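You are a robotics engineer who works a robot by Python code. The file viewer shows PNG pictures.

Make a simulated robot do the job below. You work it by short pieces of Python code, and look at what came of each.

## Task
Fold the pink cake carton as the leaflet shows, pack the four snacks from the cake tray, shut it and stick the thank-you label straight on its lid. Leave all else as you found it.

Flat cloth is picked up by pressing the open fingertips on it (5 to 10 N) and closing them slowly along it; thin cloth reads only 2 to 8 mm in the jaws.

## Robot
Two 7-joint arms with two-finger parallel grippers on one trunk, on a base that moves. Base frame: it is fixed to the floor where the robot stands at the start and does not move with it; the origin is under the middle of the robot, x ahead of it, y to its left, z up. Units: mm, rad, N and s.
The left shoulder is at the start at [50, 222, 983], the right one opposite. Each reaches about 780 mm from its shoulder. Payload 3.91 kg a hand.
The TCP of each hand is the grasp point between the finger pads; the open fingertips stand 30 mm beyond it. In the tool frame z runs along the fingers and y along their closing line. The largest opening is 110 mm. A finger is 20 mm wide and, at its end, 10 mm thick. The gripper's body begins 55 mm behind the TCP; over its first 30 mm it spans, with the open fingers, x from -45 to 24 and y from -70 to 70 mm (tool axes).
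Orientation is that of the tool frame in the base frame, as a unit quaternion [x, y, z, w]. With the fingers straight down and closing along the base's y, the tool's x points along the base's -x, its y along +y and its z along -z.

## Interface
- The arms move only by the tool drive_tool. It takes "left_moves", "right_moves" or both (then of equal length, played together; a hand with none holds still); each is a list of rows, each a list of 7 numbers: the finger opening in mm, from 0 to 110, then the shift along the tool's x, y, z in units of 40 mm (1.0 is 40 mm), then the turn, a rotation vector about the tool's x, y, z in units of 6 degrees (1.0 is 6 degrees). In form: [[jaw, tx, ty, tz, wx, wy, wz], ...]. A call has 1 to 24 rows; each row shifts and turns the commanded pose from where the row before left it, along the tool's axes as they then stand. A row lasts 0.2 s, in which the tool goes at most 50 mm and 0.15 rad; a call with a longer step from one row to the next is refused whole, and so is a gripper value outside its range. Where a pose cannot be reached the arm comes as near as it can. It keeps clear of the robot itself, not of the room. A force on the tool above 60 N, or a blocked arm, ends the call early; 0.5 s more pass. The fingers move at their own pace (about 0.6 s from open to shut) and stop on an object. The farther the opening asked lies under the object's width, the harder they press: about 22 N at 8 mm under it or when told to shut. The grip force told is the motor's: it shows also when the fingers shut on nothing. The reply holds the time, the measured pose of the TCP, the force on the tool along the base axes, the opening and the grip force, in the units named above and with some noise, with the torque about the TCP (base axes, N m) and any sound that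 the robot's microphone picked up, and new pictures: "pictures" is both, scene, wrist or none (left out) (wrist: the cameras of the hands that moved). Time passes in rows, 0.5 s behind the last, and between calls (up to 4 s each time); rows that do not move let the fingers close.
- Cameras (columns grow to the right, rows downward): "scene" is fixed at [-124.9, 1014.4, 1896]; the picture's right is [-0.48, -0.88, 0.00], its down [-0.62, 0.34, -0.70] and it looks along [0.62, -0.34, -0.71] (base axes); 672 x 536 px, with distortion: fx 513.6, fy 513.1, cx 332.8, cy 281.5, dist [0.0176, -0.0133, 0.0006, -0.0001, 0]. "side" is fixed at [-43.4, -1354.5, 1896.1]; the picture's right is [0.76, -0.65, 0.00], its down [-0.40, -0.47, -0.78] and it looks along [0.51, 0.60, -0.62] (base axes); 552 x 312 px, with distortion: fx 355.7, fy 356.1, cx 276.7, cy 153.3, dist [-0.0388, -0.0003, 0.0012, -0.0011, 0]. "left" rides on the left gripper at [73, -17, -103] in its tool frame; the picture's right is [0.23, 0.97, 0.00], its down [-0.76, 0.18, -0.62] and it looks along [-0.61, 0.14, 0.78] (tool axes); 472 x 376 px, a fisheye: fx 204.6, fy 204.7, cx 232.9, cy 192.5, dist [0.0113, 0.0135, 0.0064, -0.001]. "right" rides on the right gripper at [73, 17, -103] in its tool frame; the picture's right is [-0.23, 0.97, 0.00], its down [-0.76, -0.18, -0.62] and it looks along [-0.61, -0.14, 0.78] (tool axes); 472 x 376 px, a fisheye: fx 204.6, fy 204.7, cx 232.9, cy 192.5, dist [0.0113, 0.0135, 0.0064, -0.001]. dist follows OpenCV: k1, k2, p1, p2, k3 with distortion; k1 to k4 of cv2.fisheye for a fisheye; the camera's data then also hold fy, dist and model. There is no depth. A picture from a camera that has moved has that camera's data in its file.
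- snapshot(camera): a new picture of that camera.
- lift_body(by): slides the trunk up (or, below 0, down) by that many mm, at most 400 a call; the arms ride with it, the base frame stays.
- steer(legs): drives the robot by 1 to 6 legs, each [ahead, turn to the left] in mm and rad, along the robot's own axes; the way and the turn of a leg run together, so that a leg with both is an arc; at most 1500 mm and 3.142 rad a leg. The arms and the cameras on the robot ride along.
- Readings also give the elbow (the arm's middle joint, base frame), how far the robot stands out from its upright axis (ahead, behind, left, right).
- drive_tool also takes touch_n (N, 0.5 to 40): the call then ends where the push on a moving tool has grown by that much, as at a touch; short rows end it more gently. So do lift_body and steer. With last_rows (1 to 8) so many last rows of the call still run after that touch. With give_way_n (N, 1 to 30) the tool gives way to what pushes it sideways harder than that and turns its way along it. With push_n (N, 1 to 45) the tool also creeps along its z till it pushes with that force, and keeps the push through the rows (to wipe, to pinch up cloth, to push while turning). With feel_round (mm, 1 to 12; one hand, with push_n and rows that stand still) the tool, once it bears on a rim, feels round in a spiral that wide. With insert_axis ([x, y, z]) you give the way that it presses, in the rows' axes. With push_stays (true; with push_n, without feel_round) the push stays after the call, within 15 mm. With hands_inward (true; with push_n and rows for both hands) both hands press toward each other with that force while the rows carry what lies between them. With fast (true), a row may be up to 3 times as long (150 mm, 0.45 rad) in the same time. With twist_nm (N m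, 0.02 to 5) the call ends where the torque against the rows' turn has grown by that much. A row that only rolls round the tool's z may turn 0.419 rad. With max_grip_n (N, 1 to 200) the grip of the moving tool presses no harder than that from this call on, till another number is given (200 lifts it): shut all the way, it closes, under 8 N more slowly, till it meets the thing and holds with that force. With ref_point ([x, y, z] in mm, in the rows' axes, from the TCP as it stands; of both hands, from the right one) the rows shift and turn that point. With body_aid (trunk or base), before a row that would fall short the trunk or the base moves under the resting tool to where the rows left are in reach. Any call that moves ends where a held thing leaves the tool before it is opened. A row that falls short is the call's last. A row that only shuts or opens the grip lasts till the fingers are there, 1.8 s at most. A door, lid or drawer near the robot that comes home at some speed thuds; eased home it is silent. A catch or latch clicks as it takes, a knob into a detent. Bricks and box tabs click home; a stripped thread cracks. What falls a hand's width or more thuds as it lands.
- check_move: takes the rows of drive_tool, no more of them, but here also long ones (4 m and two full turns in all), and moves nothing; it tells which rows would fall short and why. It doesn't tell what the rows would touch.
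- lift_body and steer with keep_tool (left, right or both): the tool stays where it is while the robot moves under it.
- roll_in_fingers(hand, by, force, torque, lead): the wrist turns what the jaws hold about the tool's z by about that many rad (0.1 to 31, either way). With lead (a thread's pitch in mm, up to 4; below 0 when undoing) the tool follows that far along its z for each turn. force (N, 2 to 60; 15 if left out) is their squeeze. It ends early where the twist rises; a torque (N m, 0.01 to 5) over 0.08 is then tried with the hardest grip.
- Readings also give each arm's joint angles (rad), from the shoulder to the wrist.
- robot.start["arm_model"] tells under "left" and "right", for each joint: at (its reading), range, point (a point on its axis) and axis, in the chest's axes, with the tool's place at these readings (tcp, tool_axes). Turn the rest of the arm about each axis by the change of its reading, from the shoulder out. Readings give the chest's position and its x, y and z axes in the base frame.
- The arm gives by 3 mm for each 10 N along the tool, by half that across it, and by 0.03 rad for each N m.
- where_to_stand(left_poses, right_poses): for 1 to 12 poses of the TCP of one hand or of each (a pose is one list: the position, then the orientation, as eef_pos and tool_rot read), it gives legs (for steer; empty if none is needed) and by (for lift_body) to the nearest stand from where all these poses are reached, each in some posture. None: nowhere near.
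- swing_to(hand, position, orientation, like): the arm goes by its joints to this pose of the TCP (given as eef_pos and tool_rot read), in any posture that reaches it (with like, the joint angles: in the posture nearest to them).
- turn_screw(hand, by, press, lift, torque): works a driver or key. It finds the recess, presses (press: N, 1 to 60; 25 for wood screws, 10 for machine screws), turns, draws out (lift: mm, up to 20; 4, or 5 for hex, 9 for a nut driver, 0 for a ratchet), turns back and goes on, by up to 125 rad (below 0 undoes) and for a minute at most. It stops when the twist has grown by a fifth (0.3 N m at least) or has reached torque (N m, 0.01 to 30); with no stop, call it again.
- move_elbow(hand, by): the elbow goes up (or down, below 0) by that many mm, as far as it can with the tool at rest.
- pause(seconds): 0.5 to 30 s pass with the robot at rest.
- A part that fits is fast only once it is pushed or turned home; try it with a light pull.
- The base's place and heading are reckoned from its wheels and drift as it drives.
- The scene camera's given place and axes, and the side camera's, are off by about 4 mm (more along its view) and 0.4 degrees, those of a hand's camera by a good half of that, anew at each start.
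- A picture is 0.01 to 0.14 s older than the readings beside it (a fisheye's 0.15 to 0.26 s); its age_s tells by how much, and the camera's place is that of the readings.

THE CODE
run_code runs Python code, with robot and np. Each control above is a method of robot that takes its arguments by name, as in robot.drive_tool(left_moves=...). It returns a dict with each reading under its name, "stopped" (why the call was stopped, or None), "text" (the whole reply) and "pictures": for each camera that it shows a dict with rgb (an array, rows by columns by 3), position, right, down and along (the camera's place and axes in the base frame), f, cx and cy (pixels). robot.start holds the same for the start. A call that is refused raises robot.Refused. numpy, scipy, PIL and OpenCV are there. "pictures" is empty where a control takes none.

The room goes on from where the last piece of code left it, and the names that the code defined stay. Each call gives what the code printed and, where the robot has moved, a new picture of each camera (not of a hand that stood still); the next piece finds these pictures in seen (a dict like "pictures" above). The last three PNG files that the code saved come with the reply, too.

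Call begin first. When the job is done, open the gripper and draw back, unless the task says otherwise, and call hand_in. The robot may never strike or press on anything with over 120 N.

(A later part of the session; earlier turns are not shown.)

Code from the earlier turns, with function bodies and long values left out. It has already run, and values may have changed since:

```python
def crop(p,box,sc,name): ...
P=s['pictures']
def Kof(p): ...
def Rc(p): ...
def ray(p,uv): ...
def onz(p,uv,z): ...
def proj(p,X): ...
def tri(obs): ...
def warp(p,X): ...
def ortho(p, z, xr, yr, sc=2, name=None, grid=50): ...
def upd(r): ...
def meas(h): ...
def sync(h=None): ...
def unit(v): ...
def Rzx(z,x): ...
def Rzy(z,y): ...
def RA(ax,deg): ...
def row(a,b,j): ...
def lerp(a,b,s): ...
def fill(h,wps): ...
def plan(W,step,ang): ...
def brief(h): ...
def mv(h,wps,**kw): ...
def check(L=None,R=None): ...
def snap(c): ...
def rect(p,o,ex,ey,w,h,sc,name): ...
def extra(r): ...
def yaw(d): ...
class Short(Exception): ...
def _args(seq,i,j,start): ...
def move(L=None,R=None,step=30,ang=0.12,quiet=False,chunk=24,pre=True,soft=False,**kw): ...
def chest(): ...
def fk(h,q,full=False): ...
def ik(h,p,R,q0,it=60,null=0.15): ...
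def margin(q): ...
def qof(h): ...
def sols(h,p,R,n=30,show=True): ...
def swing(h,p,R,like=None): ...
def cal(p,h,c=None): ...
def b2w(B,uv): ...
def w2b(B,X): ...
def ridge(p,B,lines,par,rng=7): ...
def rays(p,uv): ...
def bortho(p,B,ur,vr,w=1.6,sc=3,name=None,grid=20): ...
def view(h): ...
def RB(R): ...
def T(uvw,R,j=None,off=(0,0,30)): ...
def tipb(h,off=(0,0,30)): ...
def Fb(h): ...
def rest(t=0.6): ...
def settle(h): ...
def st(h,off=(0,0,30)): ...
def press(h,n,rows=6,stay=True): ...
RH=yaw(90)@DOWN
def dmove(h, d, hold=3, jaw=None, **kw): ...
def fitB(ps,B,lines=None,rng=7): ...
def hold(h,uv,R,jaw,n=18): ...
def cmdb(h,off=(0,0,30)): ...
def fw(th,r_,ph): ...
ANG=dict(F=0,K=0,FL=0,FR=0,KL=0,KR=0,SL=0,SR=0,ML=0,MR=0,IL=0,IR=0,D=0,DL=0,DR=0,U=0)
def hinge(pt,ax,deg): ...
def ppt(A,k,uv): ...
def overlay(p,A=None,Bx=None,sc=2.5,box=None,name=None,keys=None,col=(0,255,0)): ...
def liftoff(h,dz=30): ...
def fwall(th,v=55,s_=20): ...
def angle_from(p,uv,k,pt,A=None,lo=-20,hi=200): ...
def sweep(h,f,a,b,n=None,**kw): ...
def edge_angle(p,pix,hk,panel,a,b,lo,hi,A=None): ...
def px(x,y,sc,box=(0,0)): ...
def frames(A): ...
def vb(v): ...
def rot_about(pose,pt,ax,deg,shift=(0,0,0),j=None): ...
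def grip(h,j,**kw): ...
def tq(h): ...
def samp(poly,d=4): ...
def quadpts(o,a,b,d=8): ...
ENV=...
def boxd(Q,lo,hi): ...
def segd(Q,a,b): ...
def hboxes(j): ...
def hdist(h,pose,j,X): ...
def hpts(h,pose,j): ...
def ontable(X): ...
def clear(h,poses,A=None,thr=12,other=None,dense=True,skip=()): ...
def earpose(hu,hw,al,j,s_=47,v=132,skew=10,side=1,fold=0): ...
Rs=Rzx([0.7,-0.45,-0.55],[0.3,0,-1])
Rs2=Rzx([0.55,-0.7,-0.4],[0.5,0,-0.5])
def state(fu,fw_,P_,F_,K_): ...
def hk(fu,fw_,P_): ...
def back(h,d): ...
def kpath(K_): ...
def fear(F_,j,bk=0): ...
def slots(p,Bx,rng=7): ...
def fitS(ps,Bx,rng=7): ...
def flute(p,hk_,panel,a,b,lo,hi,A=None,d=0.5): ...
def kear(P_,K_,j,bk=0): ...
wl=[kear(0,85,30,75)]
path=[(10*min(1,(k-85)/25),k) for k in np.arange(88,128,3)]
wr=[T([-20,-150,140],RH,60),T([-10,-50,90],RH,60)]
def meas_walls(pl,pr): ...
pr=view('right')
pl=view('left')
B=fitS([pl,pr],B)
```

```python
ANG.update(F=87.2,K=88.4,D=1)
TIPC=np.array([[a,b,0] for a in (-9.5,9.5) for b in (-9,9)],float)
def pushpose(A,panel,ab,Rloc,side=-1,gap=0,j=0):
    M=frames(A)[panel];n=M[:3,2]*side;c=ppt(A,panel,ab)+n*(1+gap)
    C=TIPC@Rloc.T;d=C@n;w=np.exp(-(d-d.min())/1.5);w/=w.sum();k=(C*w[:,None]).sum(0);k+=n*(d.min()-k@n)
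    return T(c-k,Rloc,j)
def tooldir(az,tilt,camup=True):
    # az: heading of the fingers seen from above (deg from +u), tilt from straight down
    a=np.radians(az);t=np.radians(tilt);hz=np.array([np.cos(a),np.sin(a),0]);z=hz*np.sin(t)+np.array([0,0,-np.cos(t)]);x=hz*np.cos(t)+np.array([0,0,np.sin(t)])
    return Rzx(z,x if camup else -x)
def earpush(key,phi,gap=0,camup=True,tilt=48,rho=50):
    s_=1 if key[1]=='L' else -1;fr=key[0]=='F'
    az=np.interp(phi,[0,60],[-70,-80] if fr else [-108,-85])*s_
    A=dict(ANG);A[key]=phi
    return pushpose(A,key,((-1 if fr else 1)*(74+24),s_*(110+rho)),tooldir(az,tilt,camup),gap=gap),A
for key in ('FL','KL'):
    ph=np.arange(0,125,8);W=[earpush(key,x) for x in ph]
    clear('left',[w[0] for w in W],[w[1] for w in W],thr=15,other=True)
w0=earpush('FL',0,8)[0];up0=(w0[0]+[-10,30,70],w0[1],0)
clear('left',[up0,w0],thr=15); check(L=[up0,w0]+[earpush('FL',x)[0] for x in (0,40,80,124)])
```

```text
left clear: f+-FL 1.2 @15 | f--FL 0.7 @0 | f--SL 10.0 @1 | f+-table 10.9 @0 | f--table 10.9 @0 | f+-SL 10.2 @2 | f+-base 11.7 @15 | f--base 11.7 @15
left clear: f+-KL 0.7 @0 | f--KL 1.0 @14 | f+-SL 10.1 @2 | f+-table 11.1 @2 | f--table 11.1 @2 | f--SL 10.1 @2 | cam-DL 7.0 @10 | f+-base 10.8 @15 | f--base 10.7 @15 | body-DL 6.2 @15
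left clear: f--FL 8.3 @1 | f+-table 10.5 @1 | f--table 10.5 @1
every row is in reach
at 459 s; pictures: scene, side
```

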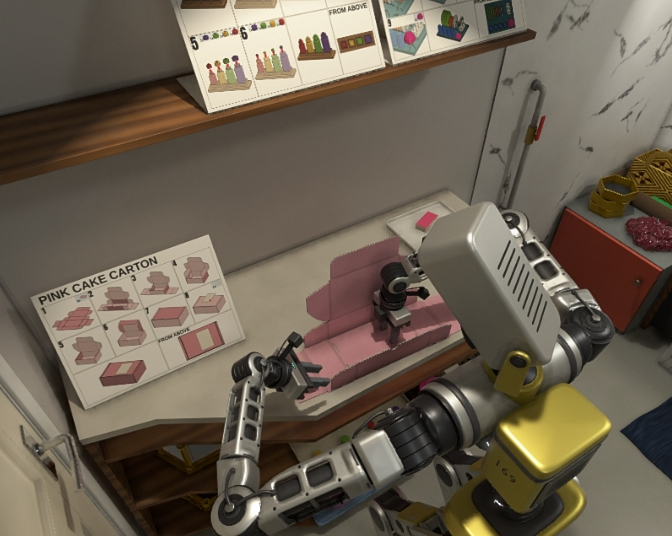

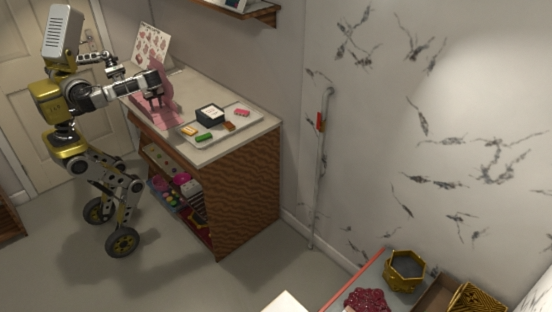

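```python
move(L=[up0]); rest(); sync('left'); move(L=[w0],step=15)
move(L=[earpush('FL',x)[0] for x in list(np.arange(0,121,8))+[123]]); rest(1); st('left')
pl=view('left'); overlay(pl,dict(ANG,FL=123),name='a.png',sc=3,box=(60,0,400,230),keys=['F','FL','base']);
print(flute(pl,'FL','FL',(-145,115),(-143,150),100,135))
move(L=[earpush('FL',x)[0] for x in (110,95,80,65)]); move(L=[back('left',50)]); rest(1)
pl=view('left'); print(flute(pl,'FL','FL',(-145,115),(-143,150),60,120),flute(pl,'FL','FL',(-142,155),(-131,178),60,120),flute(pl,'F','F',(-146.5,20),(-146.5,105),75,105))
overlay(pl,dict(ANG,FL=88),name='b.png',sc=3,box=(60,0,400,230),keys=['F','FL','base']);
```

```text
l: p[463.8 723.5 910.1] err[ 1.  -0.2  1.7] ang0.3 F[ 0.   0.8 -0.7] open 0.2 grip 14.8
l: p[471.7 692.3 835. ] err[-1.1 -1.4 -3.4] ang0.3 F[ 0.4  0.2 -1.2] open 0.2 grip 15.0
l: p[546.4 624.1 838.6] err[ 0.3  0.8 -1.9] ang0.0 F[0.7 1.3 1.4] open 0.2 grip 15.0
l tip [-25.1  92.2  17.8] F [1.4 0.6 1.4] open 0.2 grip 15.4
(115.2, 34.0, 7.9)
l: p[528.3 668.  837.7] err[-3.3 -1.  -2.9] ang0.1 F[ 0.7  0.4 -0.2] open 0.2 grip 15.3
l: p[523.4 706.1 873.2] err[-2.   0.5 -0.8] ang0.1 F[ 0.8  0.4 -0.5] open 0.2 grip 15.2
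(83.7, 32.1, 6.2) (85.4, 29.6, 0.9) (88.5, 28.5, 3.6)
at 472 s; pictures: scene, left, side, a.png, b.png
```

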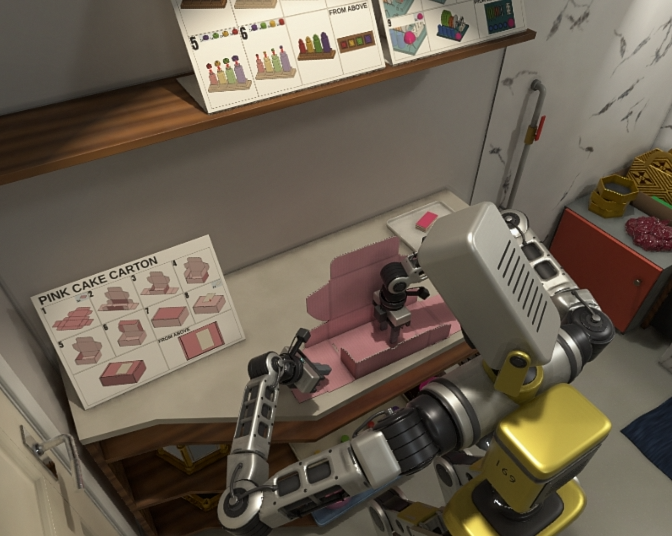

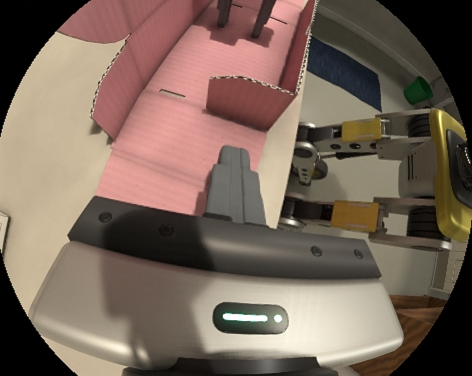

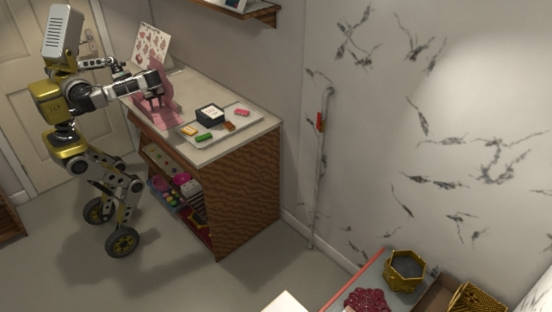

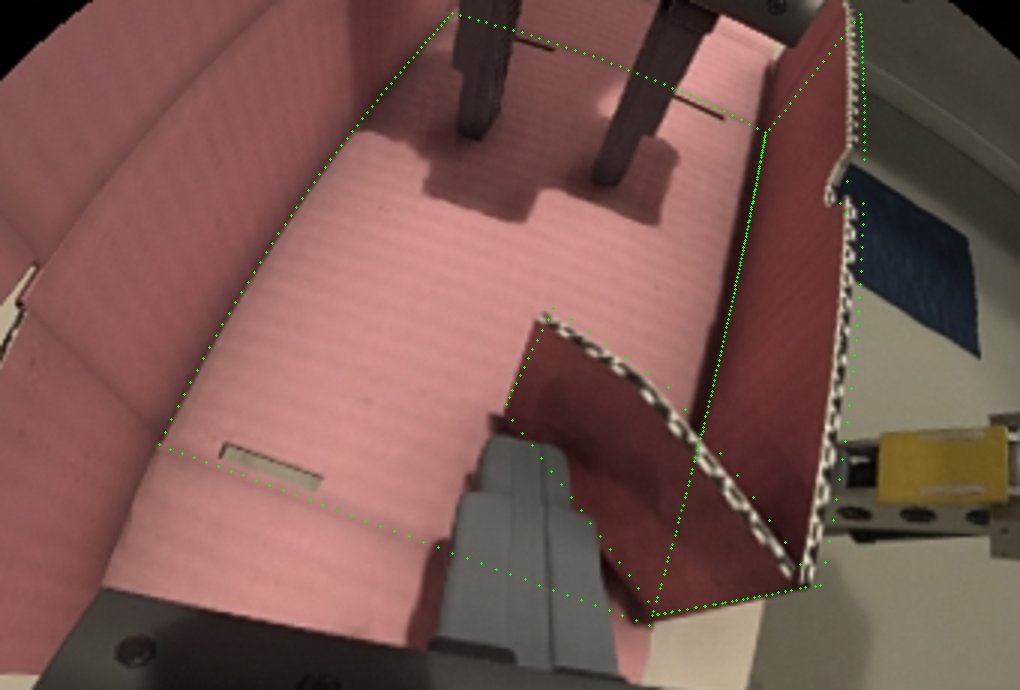

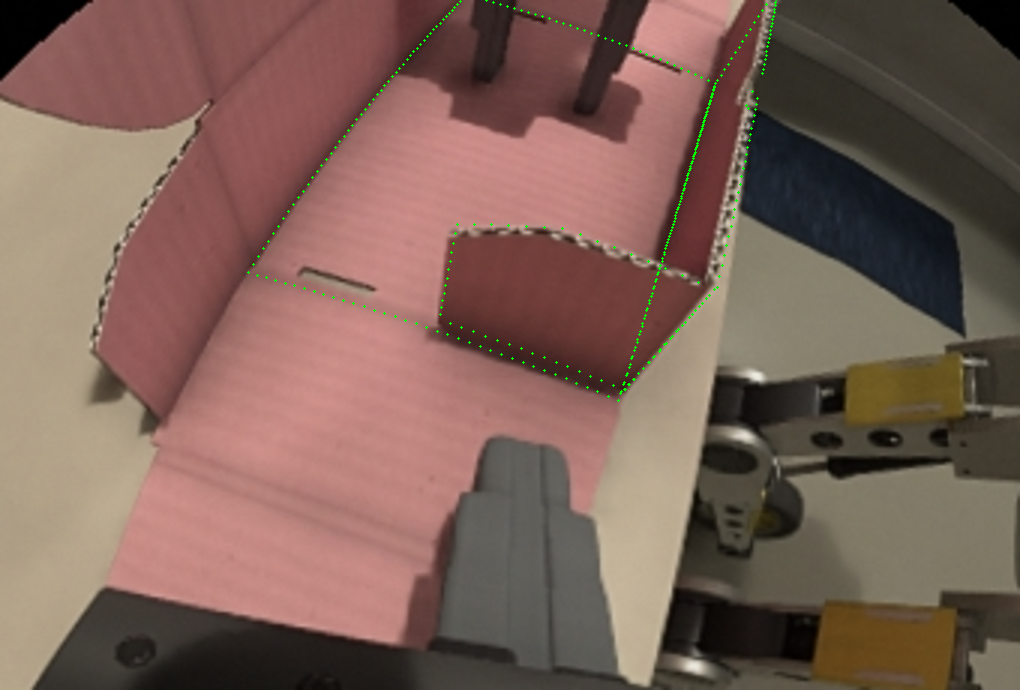

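```python
ANG.update(FL=86,F=88)
def earpush(key,phi,gap=0,camup=True,tilt=48,rho=50):
    s_=1 if key[1]=='L' else -1;fr=key[0]=='F'
    az=np.interp(phi,[0,75],[-70,-80] if fr else [-108,-74])*s_
    A=dict(ANG);A[key]=phi
    return pushpose(A,key,((-1 if fr else 1)*(74+24),s_*(110+rho)),tooldir(az,tilt,camup),gap=gap),A
ph=np.arange(0,129,8);W=[earpush('KL',x) for x in ph]
clear('left',[w[0] for w in W],[w[1] for w in W],thr=15,other=True,skip=('SL','base'))
w0=earpush('KL',0,8)[0];b0=(w0[0]-w0[1][:,2]*55,w0[1],0);m0=T([20,215,60],tooldir(-90,48),0)
clear('left',[m0,b0,w0],thr=20); check(L=[m0,b0,w0]+[earpush('KL',x)[0] for x in (0,40,80,124)])
move(L=[m0,b0]); rest(); sync('left'); move(L=[w0],step=15)
move(L=[earpush('KL',x)[0] for x in list(np.arange(0,121,8))+[125]]); rest(1); st('left')
pl=view('left'); overlay(pl,dict(ANG,KL=123),name='a.png',sc=3,box=(60,0,400,230),keys=['K','KL','base']);
move(L=[earpush('KL',x)[0] for x in (110,95,80,65)]); move(L=[T([0,180,60],tooldir(-85,48),0)]); rest(1)
pl=view('left'); print(flute(pl,'KL','KL',(145,115),(143,150),60,120),flute(pl,'KL','KL',(142,155),(131,178),60,120),flute(pl,'F','F',(-146.5,20),(-146.5,105),75,105))
overlay(pl,dict(ANG,KL=88),name='b.png',sc=3,box=(60,0,400,230),keys=['F','FL','K','KL','base']);
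```

```text
left clear: f+-KL 0.7 @0 | f--KL 0.9 @15 | f+-table 11.1 @2 | f--table 11.1 @2 | f+-FL 4.6 @15 | body-DL 12.7 @16
left clear: f+-KL 8.2 @2 | f--KL 17.6 @2 | f+-table 11.0 @2 | f--table 11.0 @2 | f+-SL 15.4 @2
every row is in reach
l: p[687.  730.8 873.2] err[-2.2 -1.1 -2.5] ang0.3 F[-0.3  0.6  0.2] open 0.2 grip 15.3
l: p[676.9 693.2 839.4] err[0.6 0.1 0.5] ang0.2 F[-0.7  0.   1.1] open 0.2 grip 15.1
l: p[591.9 617.6 838.8] err[ 0.1  0.5 -0.8] ang0.2 F[0.9 1.6 0.1] open 0.2 grip 15.0
l tip [23.  86.7 18.4] F [-1.3  0.7  0.9] open 0.2 grip 15.0
l: p[606.8 671.7 840. ] err[-1.3  0.2  0.3] ang0.3 F[ 0.  -0.5 -1.1] open 0.2 grip 15.2
l: p[574.5 714.6 881.9] err[1.1 2.6 1.4] ang0.1 F[-0.1  0.4  0. ] open 0.2 grip 15.1
(81.2, 24.2, 4.6) (85.5, 30.7, 1.0) (89.0, 27.5, 3.5)
at 484 s; pictures: scene, left, side, a.png, b.png
```

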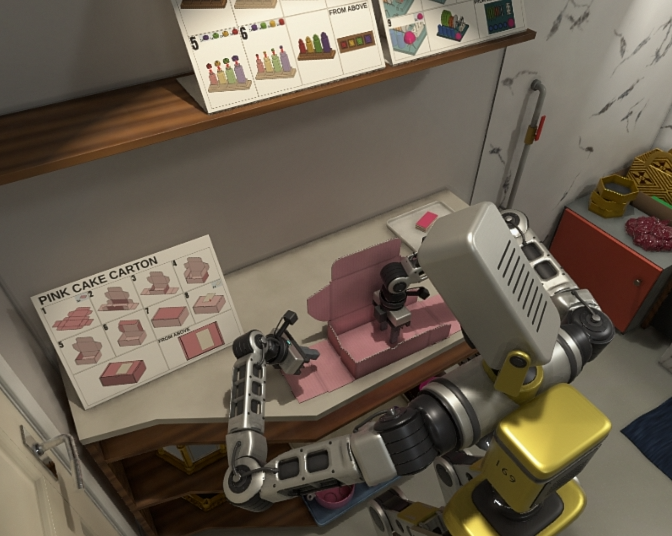

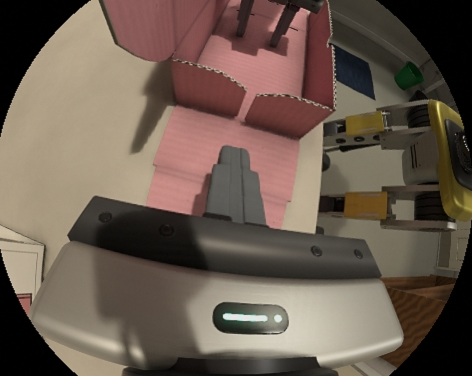

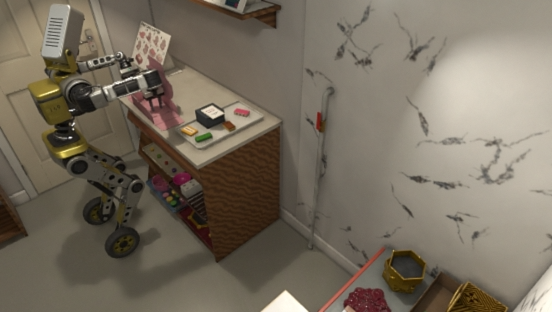

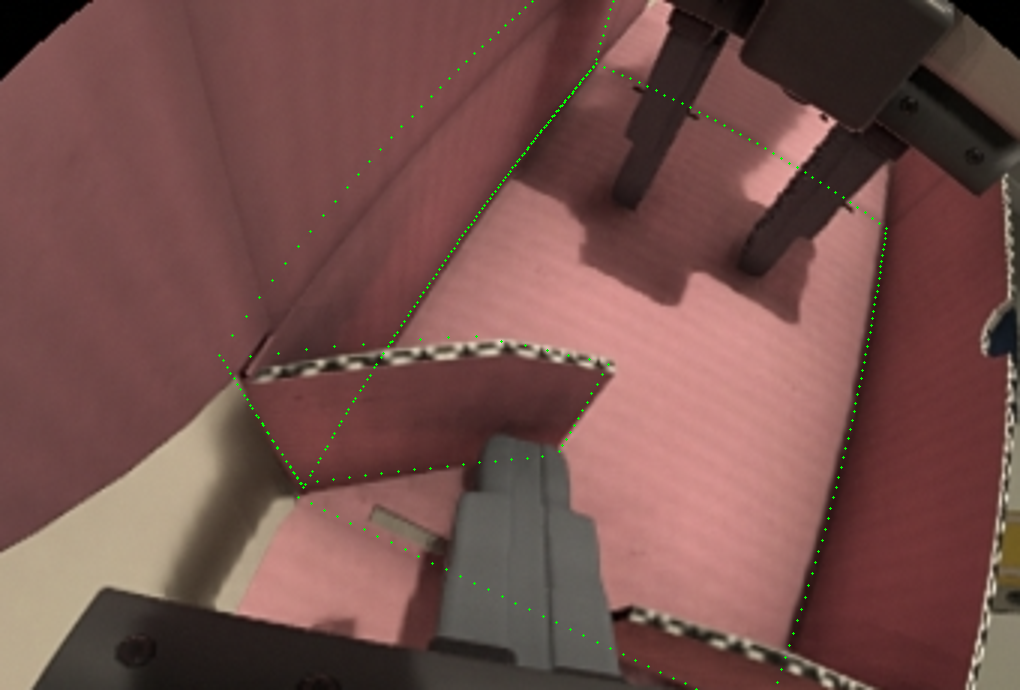

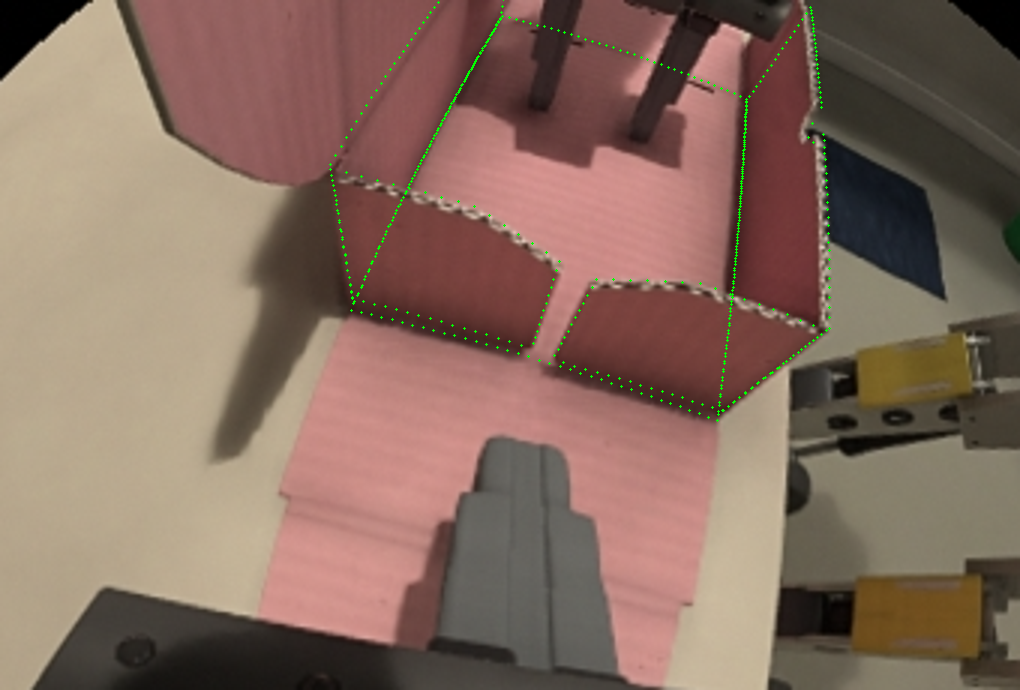

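```python
ANG.update(KL=86,F=88.5)
liftoff('right',110)
move(R=[T([-30,-230,200],RH,0)])
def mirror(p,R):
    c,C=chest();M=C@np.diag([1,-1,1])@C.T
    return c+M@(np.array(p,float)-c),M@R@np.diag([1,-1,1])
p1,R1=mirror([600,880,1080],Rs);p2,R2=mirror([590,860,1070],Rs2)
move(R=[(p1,R1)]); print(qof('right').tolist())
q,e=ik('right',p2,R2,[1.3,1.2,-1.2,1.6,-0.9,1.0,1.0],80,0.2);qa=qof('right')
for s_ in np.linspace(0,1,5): print(fk('right',qa+(q-qa)*s_)[0])
swing('right',p2,R2,q)
wl=[T([0,150,110],tooldir(-90,25),40),T([0,55,100],RH,40)]
clear('left',wl+[T([0,55,5],RH,40)],thr=15); move(L=wl)
hold('left',(0,55),RH,40,15)
pl=view('left'); B=fitS([pl],B); overlay(pl,name='a.png',sc=2.5);
```

```text
r: p[ 544.2  278.9 1030.7] err[ 0.9 -1.   0.3] ang0.2 F[-0.5  0.1 -0.2] open 0.0 grip 17.0
r: p[ 641.9  153.  1080.3] err[-0.  -1.3  0.2] ang0.3 F[0.8 0.2 0.5] open 0.0 grip 17.6
[1.981, 1.548, -1.679, 1.831, 2.009, -0.929, -0.634]
[ 642.9  153.1 1080.8]
[ 709.7   82.3 1145.2]
[ 705.5   97.4 1215.8]
[ 668.5  164.3 1190.9]
[ 629.7  173.  1070.1]
right [ 1.19  1.53 -0.99  1.72 -0.68  0.98  1.29] 0.0
[] r: p[ 630.1  172.1 1070.5] err[ 0.4 -0.9  0.4] ang0.2 F[-0.1  0.6  0. ] open 0.0 grip 16.5 [1.616, 1.534, -1.421, 1.717, -0.654, 0.976, 1.285]
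left clear: f+-base 4.0 @2 | f--base 4.0 @2 | f+-table 5.0 @2 | f--table 5.0 @2
l: p[573.4 567.8 930.1] err[-1.2  3.1 -0.3] ang0.2 F[-0.3  0.2  0.2] open 39.8 grip 0.0
[]
l tip [-0.  53.1  2.5] F [-2.3  1.3 13.8] open 39.8 grip 0.0
few slots 0
at 503 s; pictures: scene, right, left, side, a.png
```

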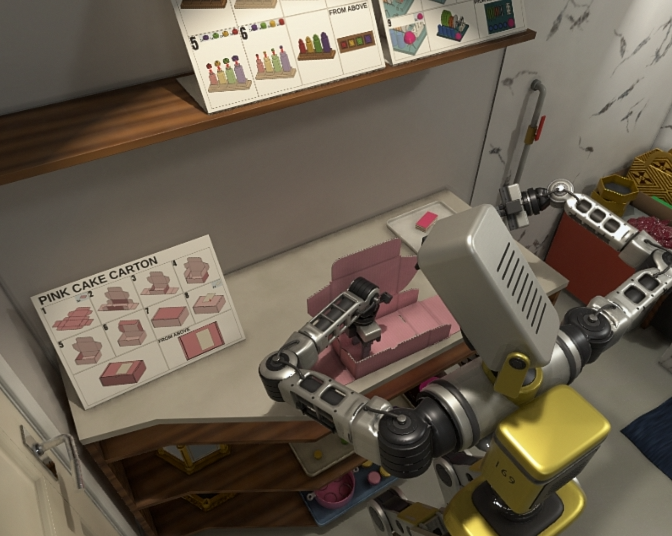

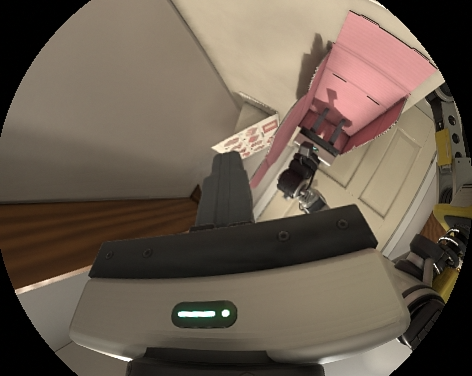

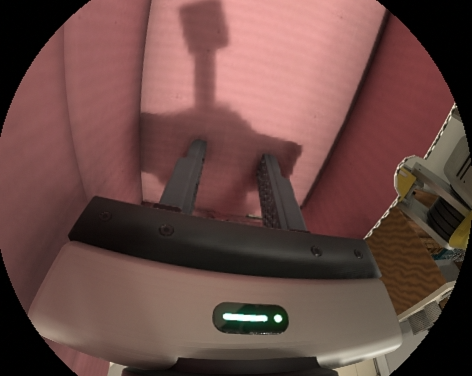

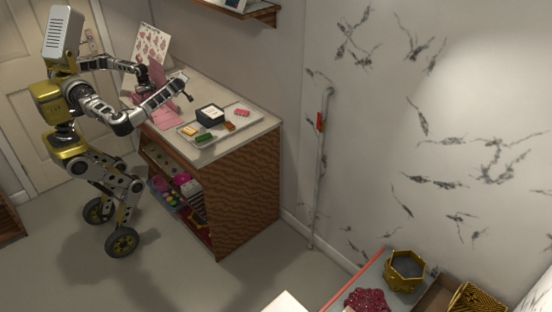

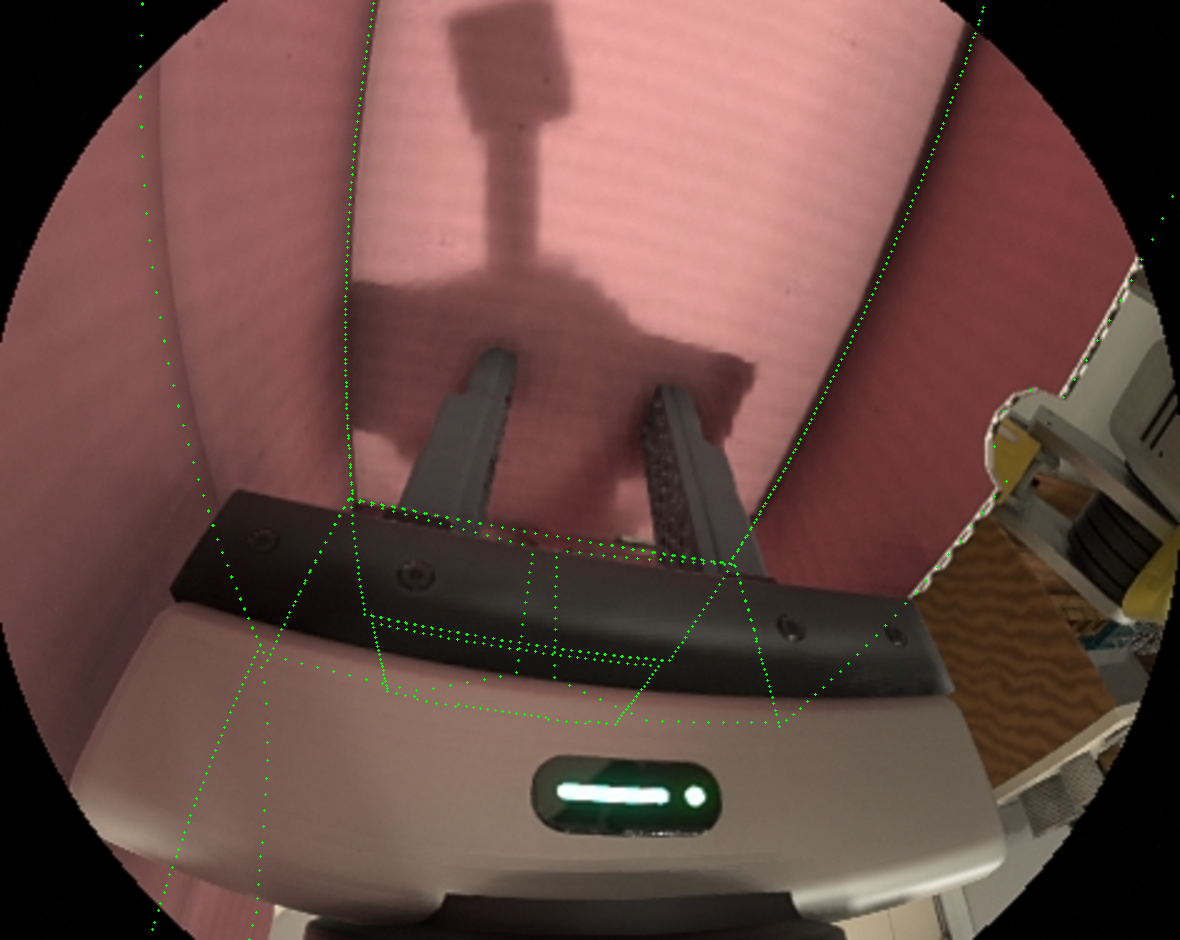

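```python
ANG.update(K=89.5)
for key in ('FR','KR'):
    ph=np.arange(0,129,8);W=[earpush(key,x) for x in ph]
    clear('right',[w[0] for w in W],[w[1] for w in W],thr=15,other=True,skip=('SR','base'))
m0=T([-20,-215,90],tooldir(85,48),0)
w0=earpush('FR',0,8)[0];b0=(w0[0]-w0[1][:,2]*55,w0[1],0)
clear('right',[m0,b0,w0],thr=15,other=True)
move(R=[m0]); pr=view('right'); B=fitS([pr],B)
w0=earpush('FR',0,8)[0];b0=(w0[0]-w0[1][:,2]*55,w0[1],0)
move(R=[b0]); rest(); sync('right'); move(R=[w0],step=15)
move(R=[earpush('FR',x)[0] for x in list(np.arange(0,121,8))+[124]]); rest(1); st('right')
move(R=[earpush('FR',x)[0] for x in (110,95,80,65)]); move(R=[back('right',50)])
ANG['FR']=86
m0=T([20,-215,60],tooldir(90,48),0);w0=earpush('KR',0,8)[0];b0=(w0[0]-w0[1][:,2]*55,w0[1],0)
clear('right',[m0,b0,w0],thr=20,other=True)
pr=view('right');overlay(pr,name='a.png',sc=3,box=(60,0,400,230),keys=['F','FR','K','KR','base']);
```

```text
right clear: f+-FR 1.0 @0 | f--FR 1.2 @16 | f+-table 10.9 @1 | f--table 10.9 @1
right clear: f+-KR 1.1 @16 | f--KR 0.6 @0 | f+-table 10.8 @3 | f--table 10.8 @3 | cam-DR 14.2 @7 | body-DR 11.8 @16
right clear: f+-FR 8.2 @2 | f+-table 10.8 @2
r: p[550.3 273.4 912.2] err[-1.   0.8  1.7] ang0.5 F[ 0.5 -1.   0.4] open 0.0 grip 17.7
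slots [(1, -1), (-1, -1)] res 0.35 [572.2 511.8] 0.0015
r: p[456.2 292.  876.4] err[-0.5  2.2  0.8] ang0.7 F[ 0.6 -0.8 -0.6] open 0.0 grip 17.1
r: p[472.3 325.5 838.5] err[ 1.7 -2.8 -0.2] ang0.2 F[-0.4 -0.7 -0.1] open 0.0 grip 17.3
r: p[544.1 396.7 838.4] err[ 0.4 -2.4 -1.1] ang0.5 F[ 1.2 -1.   0.1] open 0.0 grip 16.7
r tip [-24.3 -93.3  17.9] F [ 0.6 -0.1  1.2] open 0.0 grip 17.3
r: p[529.8 350.9 838.3] err[ 0.7 -2.  -1.3] ang0.3 F[0.1 0.  0.2] open 0.0 grip 17.6
r: p[523.8 311.4 873.4] err[ 1.9 -5.1  0.4] ang0.3 F[ 0.3 -0.2 -0.8] open 0.0 grip 17.9
right clear: body-disp 14.5 @2 | f--KR 8.2 @2 | f+-KR 17.5 @2 | f+-table 11.3 @2 | f--table 11.3 @2 | f--SR 15.3 @2
at 519 s; pictures: scene, right, side, a.png
```

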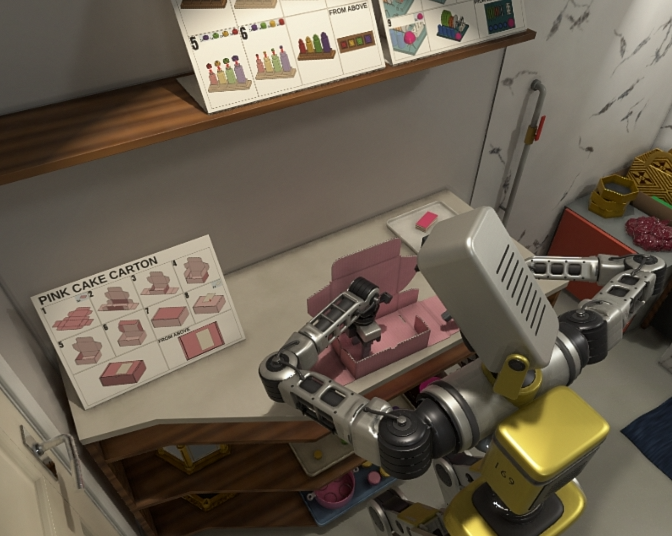

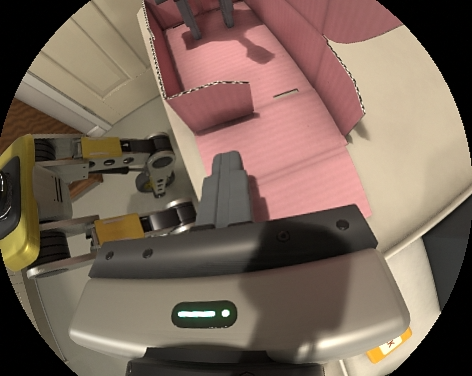

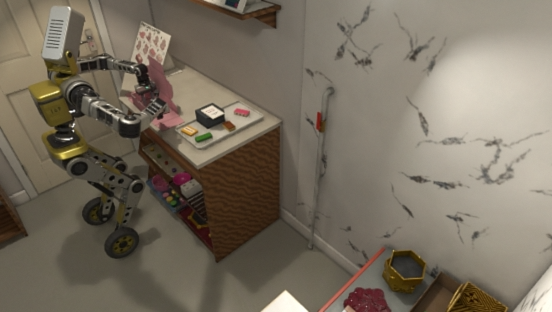

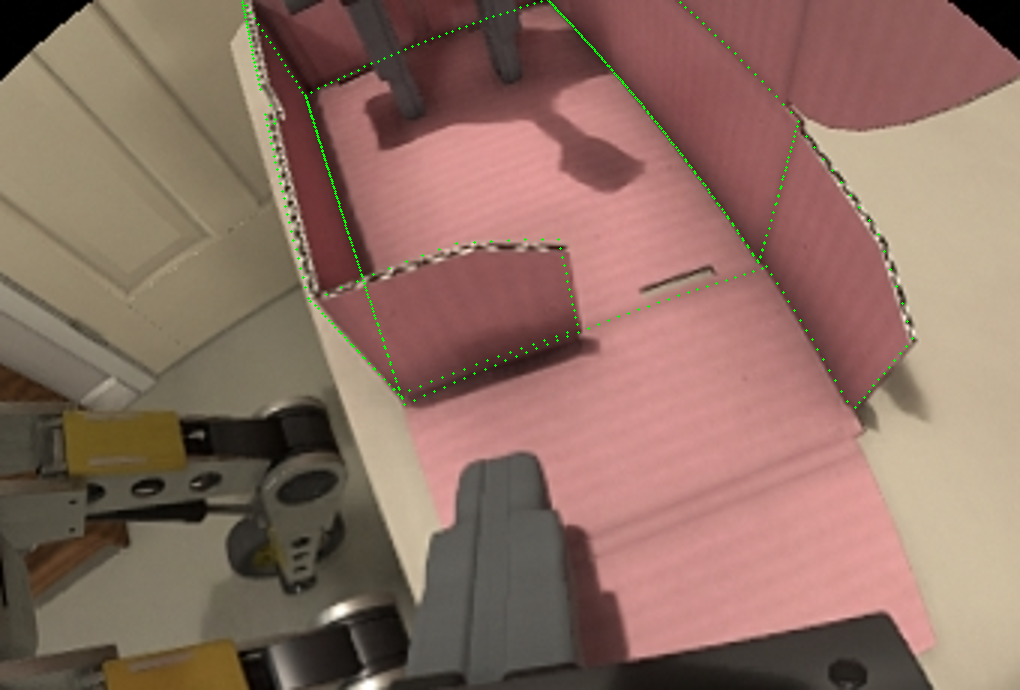

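```python
p0=cal(P['scene'],'scene')
bot=onz(p0,(446,274.5),804);print(bot)
o,d=ray(p0,(447,259.5));t=((bot[:2]-o[:2])@d[:2])/(d[:2]@d[:2]);top=o+t*d;print(top)
for uv in [(421.6,237.8),(474.6,246),(451,225.7)]: print(onz(p0,uv,top[2]))
for uv in [(433.5,237),(461.3,225.3),(478.5,238),(450,251.3)]: print('label',onz(p0,uv,top[2]+2))
```

```text
[695.7 188.6 804. ]
[699.9 192.9 864.5]
[818.  201.1 864.5]
[709.   82.1 864.5]
[822.5  84.6 864.5]
label [801.7 168.1 866.5]
label [806.6  56.5 866.5]
label [731.3  49.2 866.5]
label [723.5 164.3 866.5]
at 519 s; pictures: none, as the robot has not moved
```

```python
ENV['disp']=np.vstack([quadpts([703,50,872],[125,5,0],[-6,145,0]),quadpts([695,196,800],[125,6,0],[0,0,72]),quadpts([703,78,800],[-6,118,0],[0,0,72])])
b0=(w0[0]-w0[1][:,2]*40+[0,0,10],w0[1],0);m0=T([20,-205,65],tooldir(90,48),0)
clear('right',[m0,b0,w0],thr=25,other=True,skip=('SR','base'))
move(R=[m0,b0]); rest(); sync('right'); move(R=[w0],step=15)
move(R=[earpush('KR',x)[0] for x in list(np.arange(0,121,8))+[126]]); rest(1); st('right')
move(R=[earpush('KR',x)[0] for x in (110,95,80,65)]); move(R=[T([0,-180,70],tooldir(90,40),0)]); rest(1)
ANG['KR']=86
pr=view('right');overlay(pr,name='a.png',sc=3.5,box=(60,0,400,230),keys=['F','FR','K','KR','base']);
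print(flute(pr,'F','F',(-146.5,-20),(-146.5,-105),75,105),flute(pr,'KR','KR',(142,-155),(131,-178),60,120),flute(pr,'FR','FR',(-142,-155),(-131,-178),60,120))
```

```text
right clear: f+-KR 12.2 @1 | f--KR 8.2 @2 | body-disp 22.0 @2 | f+-table 11.3 @2 | f--table 11.3 @2 | f--MR 23.5 @2
r: p[683.4 296.4 873.9] err[ 1.1 -3.5 -2.1] ang0.2 F[ 0.  -0.8 -0.1] open 0.0 grip 17.6
r: p[673.6 328.6 837.6] err[ 0.5  0.4 -1.6] ang0.2 F[-0.5  0.1  0.5] open 0.0 grip 17.6
r: p[590.1 405.6 838.6] err[ 0.9  0.5 -0.2] ang0.3 F[-0.3 -0.9  0. ] open 0.0 grip 17.1
r tip [ 24.  -85.1  18.6] F [ 0.8 -1.1 -0.3] open 0.0 grip 16.7
r: p[605.9 351.4 840.1] err[1.  1.5 1.3] ang0.4 F[ 0.  -0.2  0.2] open 0.0 grip 17.3
r: p[572.4 313.  892.9] err[-0.1  0.5 -0.5] ang0.3 F[-0.2 -0.2 -1.1] open 0.0 grip 17.7
(89.9, 30.8, 3.0) (86.0, 36.9, 2.0) (83.7, 41.6, 1.3)
at 531 s; pictures: scene, right, side, a.png
```

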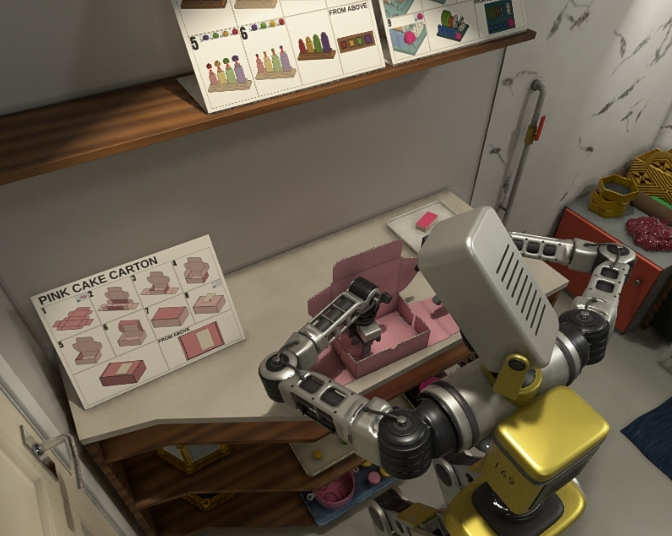

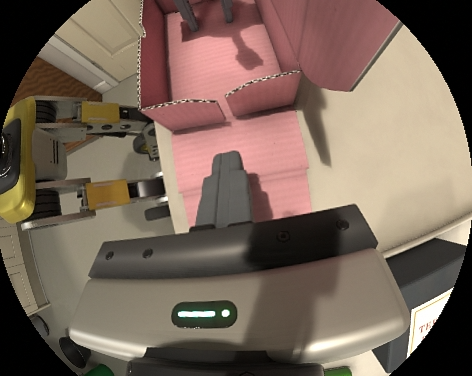

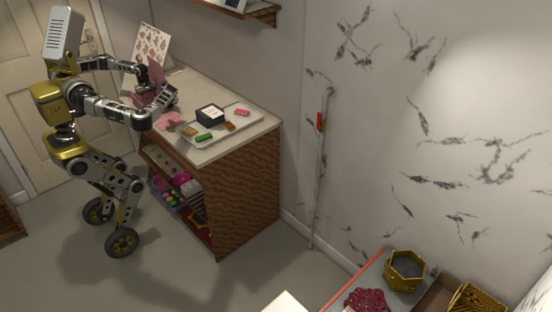

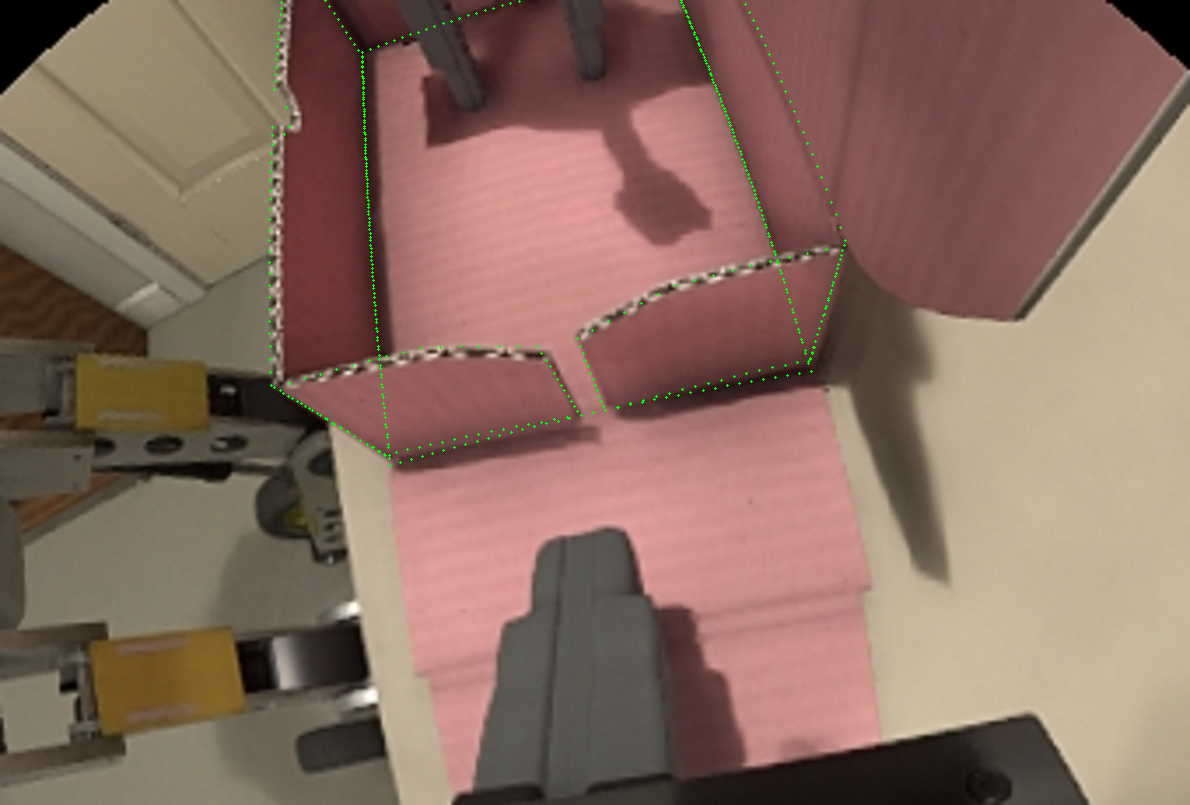

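```python
ANG.update(F=89.7,K=90,KR=86,FR=84,D=0)
move(R=[T([40,-250,130],tooldir(90,70),110)]); pr=view('right'); ps=cal(snap('scene'),'scene')
overlay(pr,name='a.png',sc=3.5,box=(100,0,440,230));overlay(ps,name='b.png',sc=5,box=(280,220,480,410));
```

```text
r: p[611.1 237.4 942.5] err[-1.5  3.8  1.8] ang0.2 F[-0.3  0.4 -1. ] open 110.0 grip 0.1
at 534 s; pictures: scene, right, side, a.png, b.png
```

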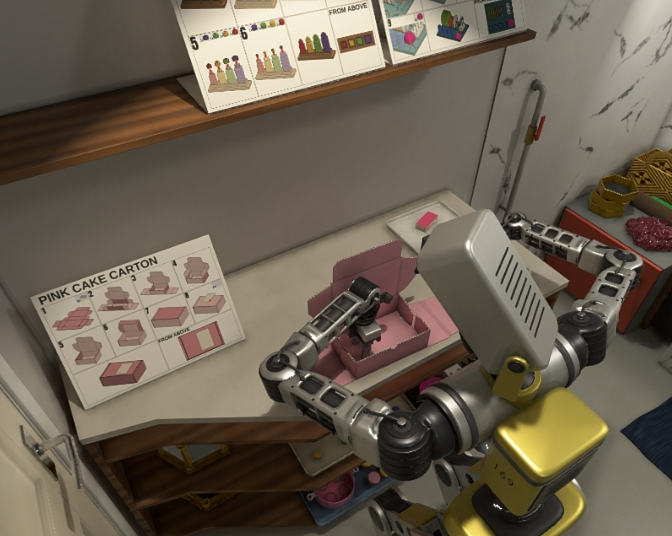

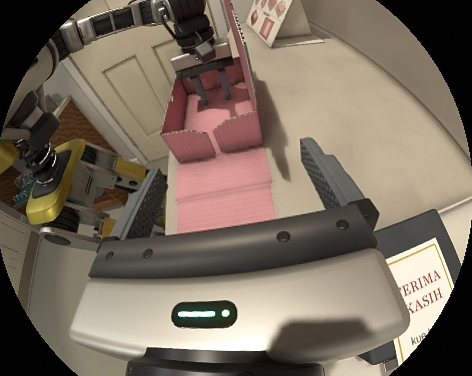

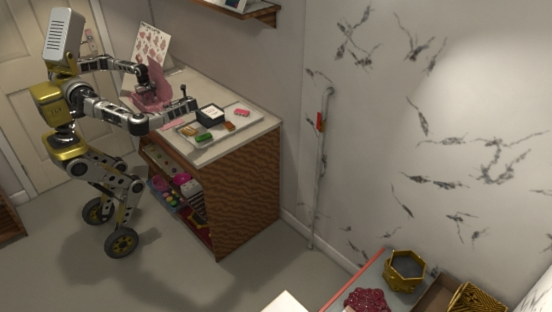

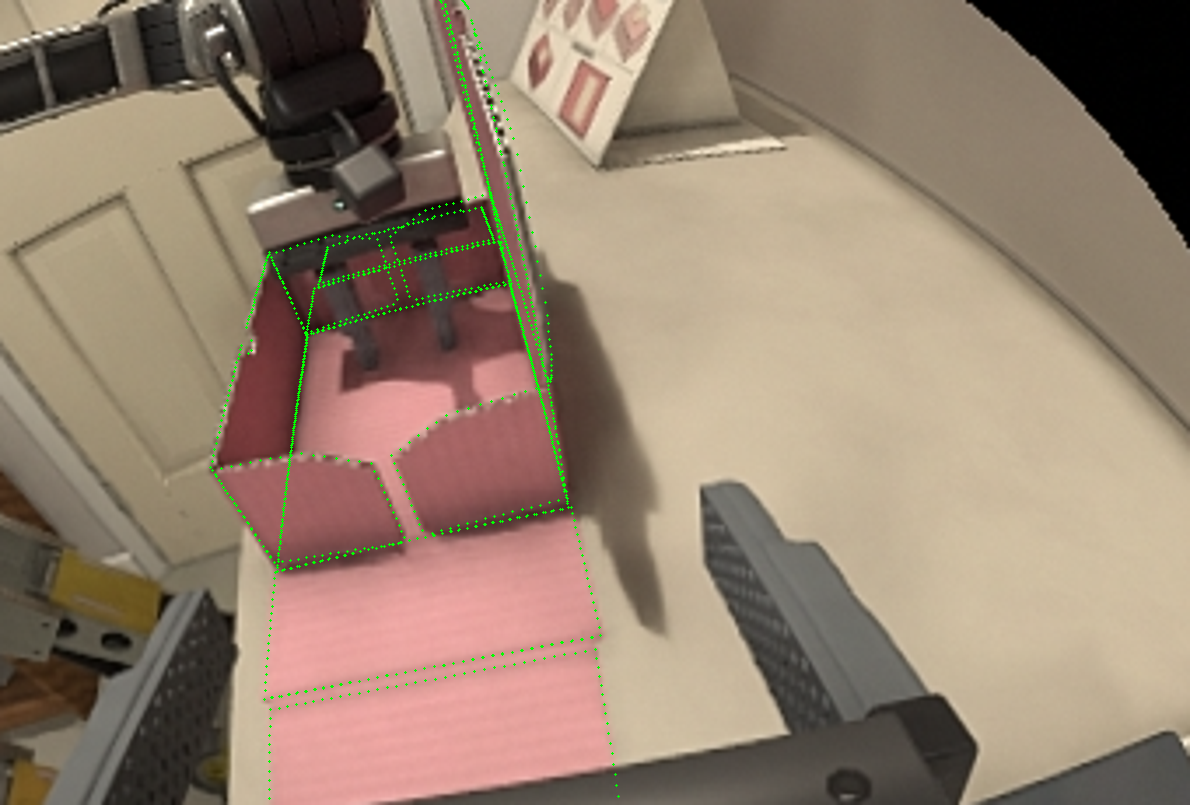

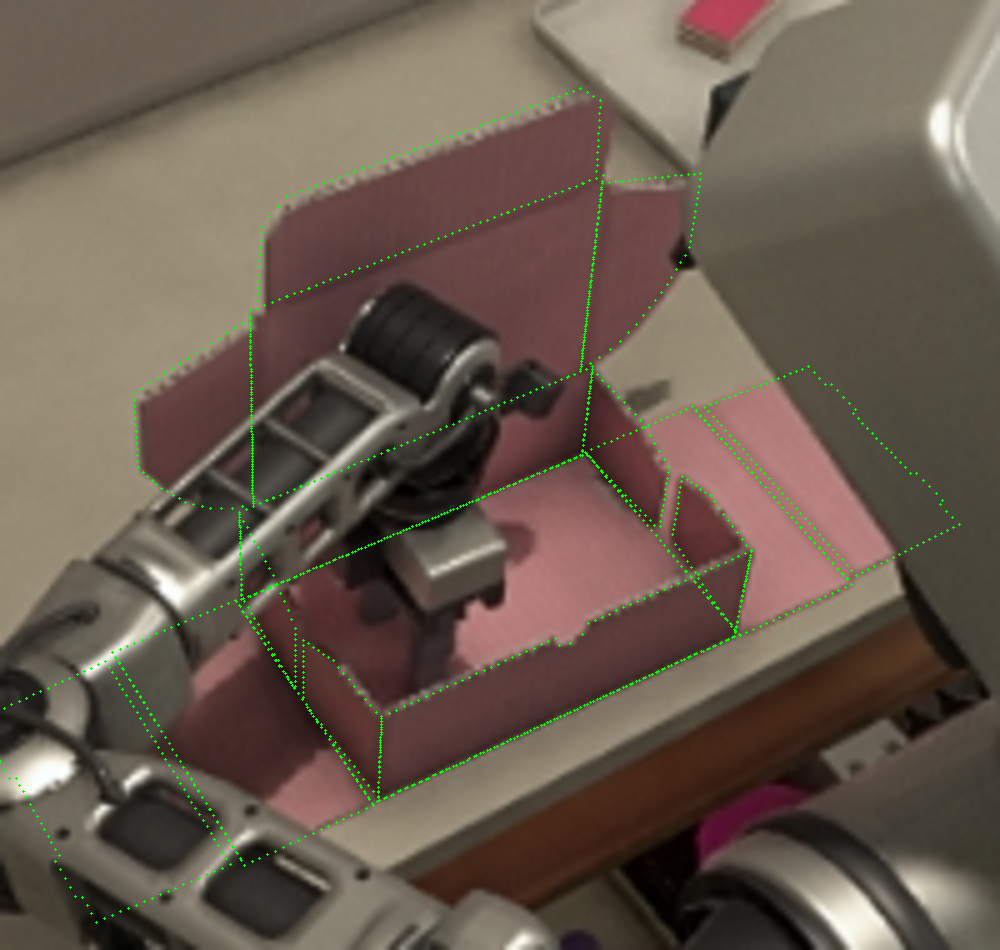

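```python
ANG.update(K=90.5,D=1)
def lidpush(K_,gap=0): 
    A=dict(ANG,K=K_);return pushpose(A,'D',(74+140,-85),tooldir(58,75),side=1,gap=gap),A
W=[lidpush(90.5,12)]+[lidpush(k) for k in (90,84,78)]
clear('right',[w[0] for w in W],[w[1] for w in W],thr=15,other=True)
m0=T([20,-170,150],tooldir(58,75),0); clear('right',[m0,W[0][0]],thr=15,other=True)
move(R=[m0]); rest(); sync('right'); move(R=[w[0] for w in W],step=10); rest(1); st('right')
move(R=[W[0][0],m0],step=15); move(R=[T([40,-250,130],tooldir(90,70),110)]); pr=view('right')
for d in (0,1): print(flute(pr,'K','DR',(285,-108),(268,-160),78,100,dict(ANG,D=d)))
print(flute(pr,'K','KR',(145,-115),(143,-150),78,100))
overlay(pr,dict(ANG,K=88,D=0),name='a.png',sc=5,box=(140,0,340,180));
```

```text
right clear: f+-D 0.4 @3 | f--D 8.5 @3 | f+-DR 8.4 @2 | body-DR 9.5 @1
right clear: f+-D 12.2 @1
r: p[576.8 318.6 959.5] err[-0.4  1.4  1.3] ang0.5 F[-0.2  0.  -0.1] open 0.2 grip 17.4
r: p[651.6 407.3 949. ] err[ 1.2 -0.4 -0.4] ang0.3 F[-1.1  0.4  0.2] open 0.2 grip 17.4
r tip [ 94.1 -79.8 140.7] F [ 0.4 -0.7 -0.6] open 0.2 grip 17.0
r: p[577.3 317.  956.2] err[ 0.1 -0.2 -2. ] ang0.3 F[ 0.2  0.5 -0.2] open 0.2 grip 17.5
r: p[613.4 233.8 940. ] err[ 0.8  0.2 -0.7] ang0.5 F[ 0.  -0.5  0.5] open 110.1 grip 0.0
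(81.8, 20.6, 4.0)
(81.3, 24.5, 4.2)
(85.5, 18.4, 8.2)
at 545 s; pictures: scene, side, a.png
```

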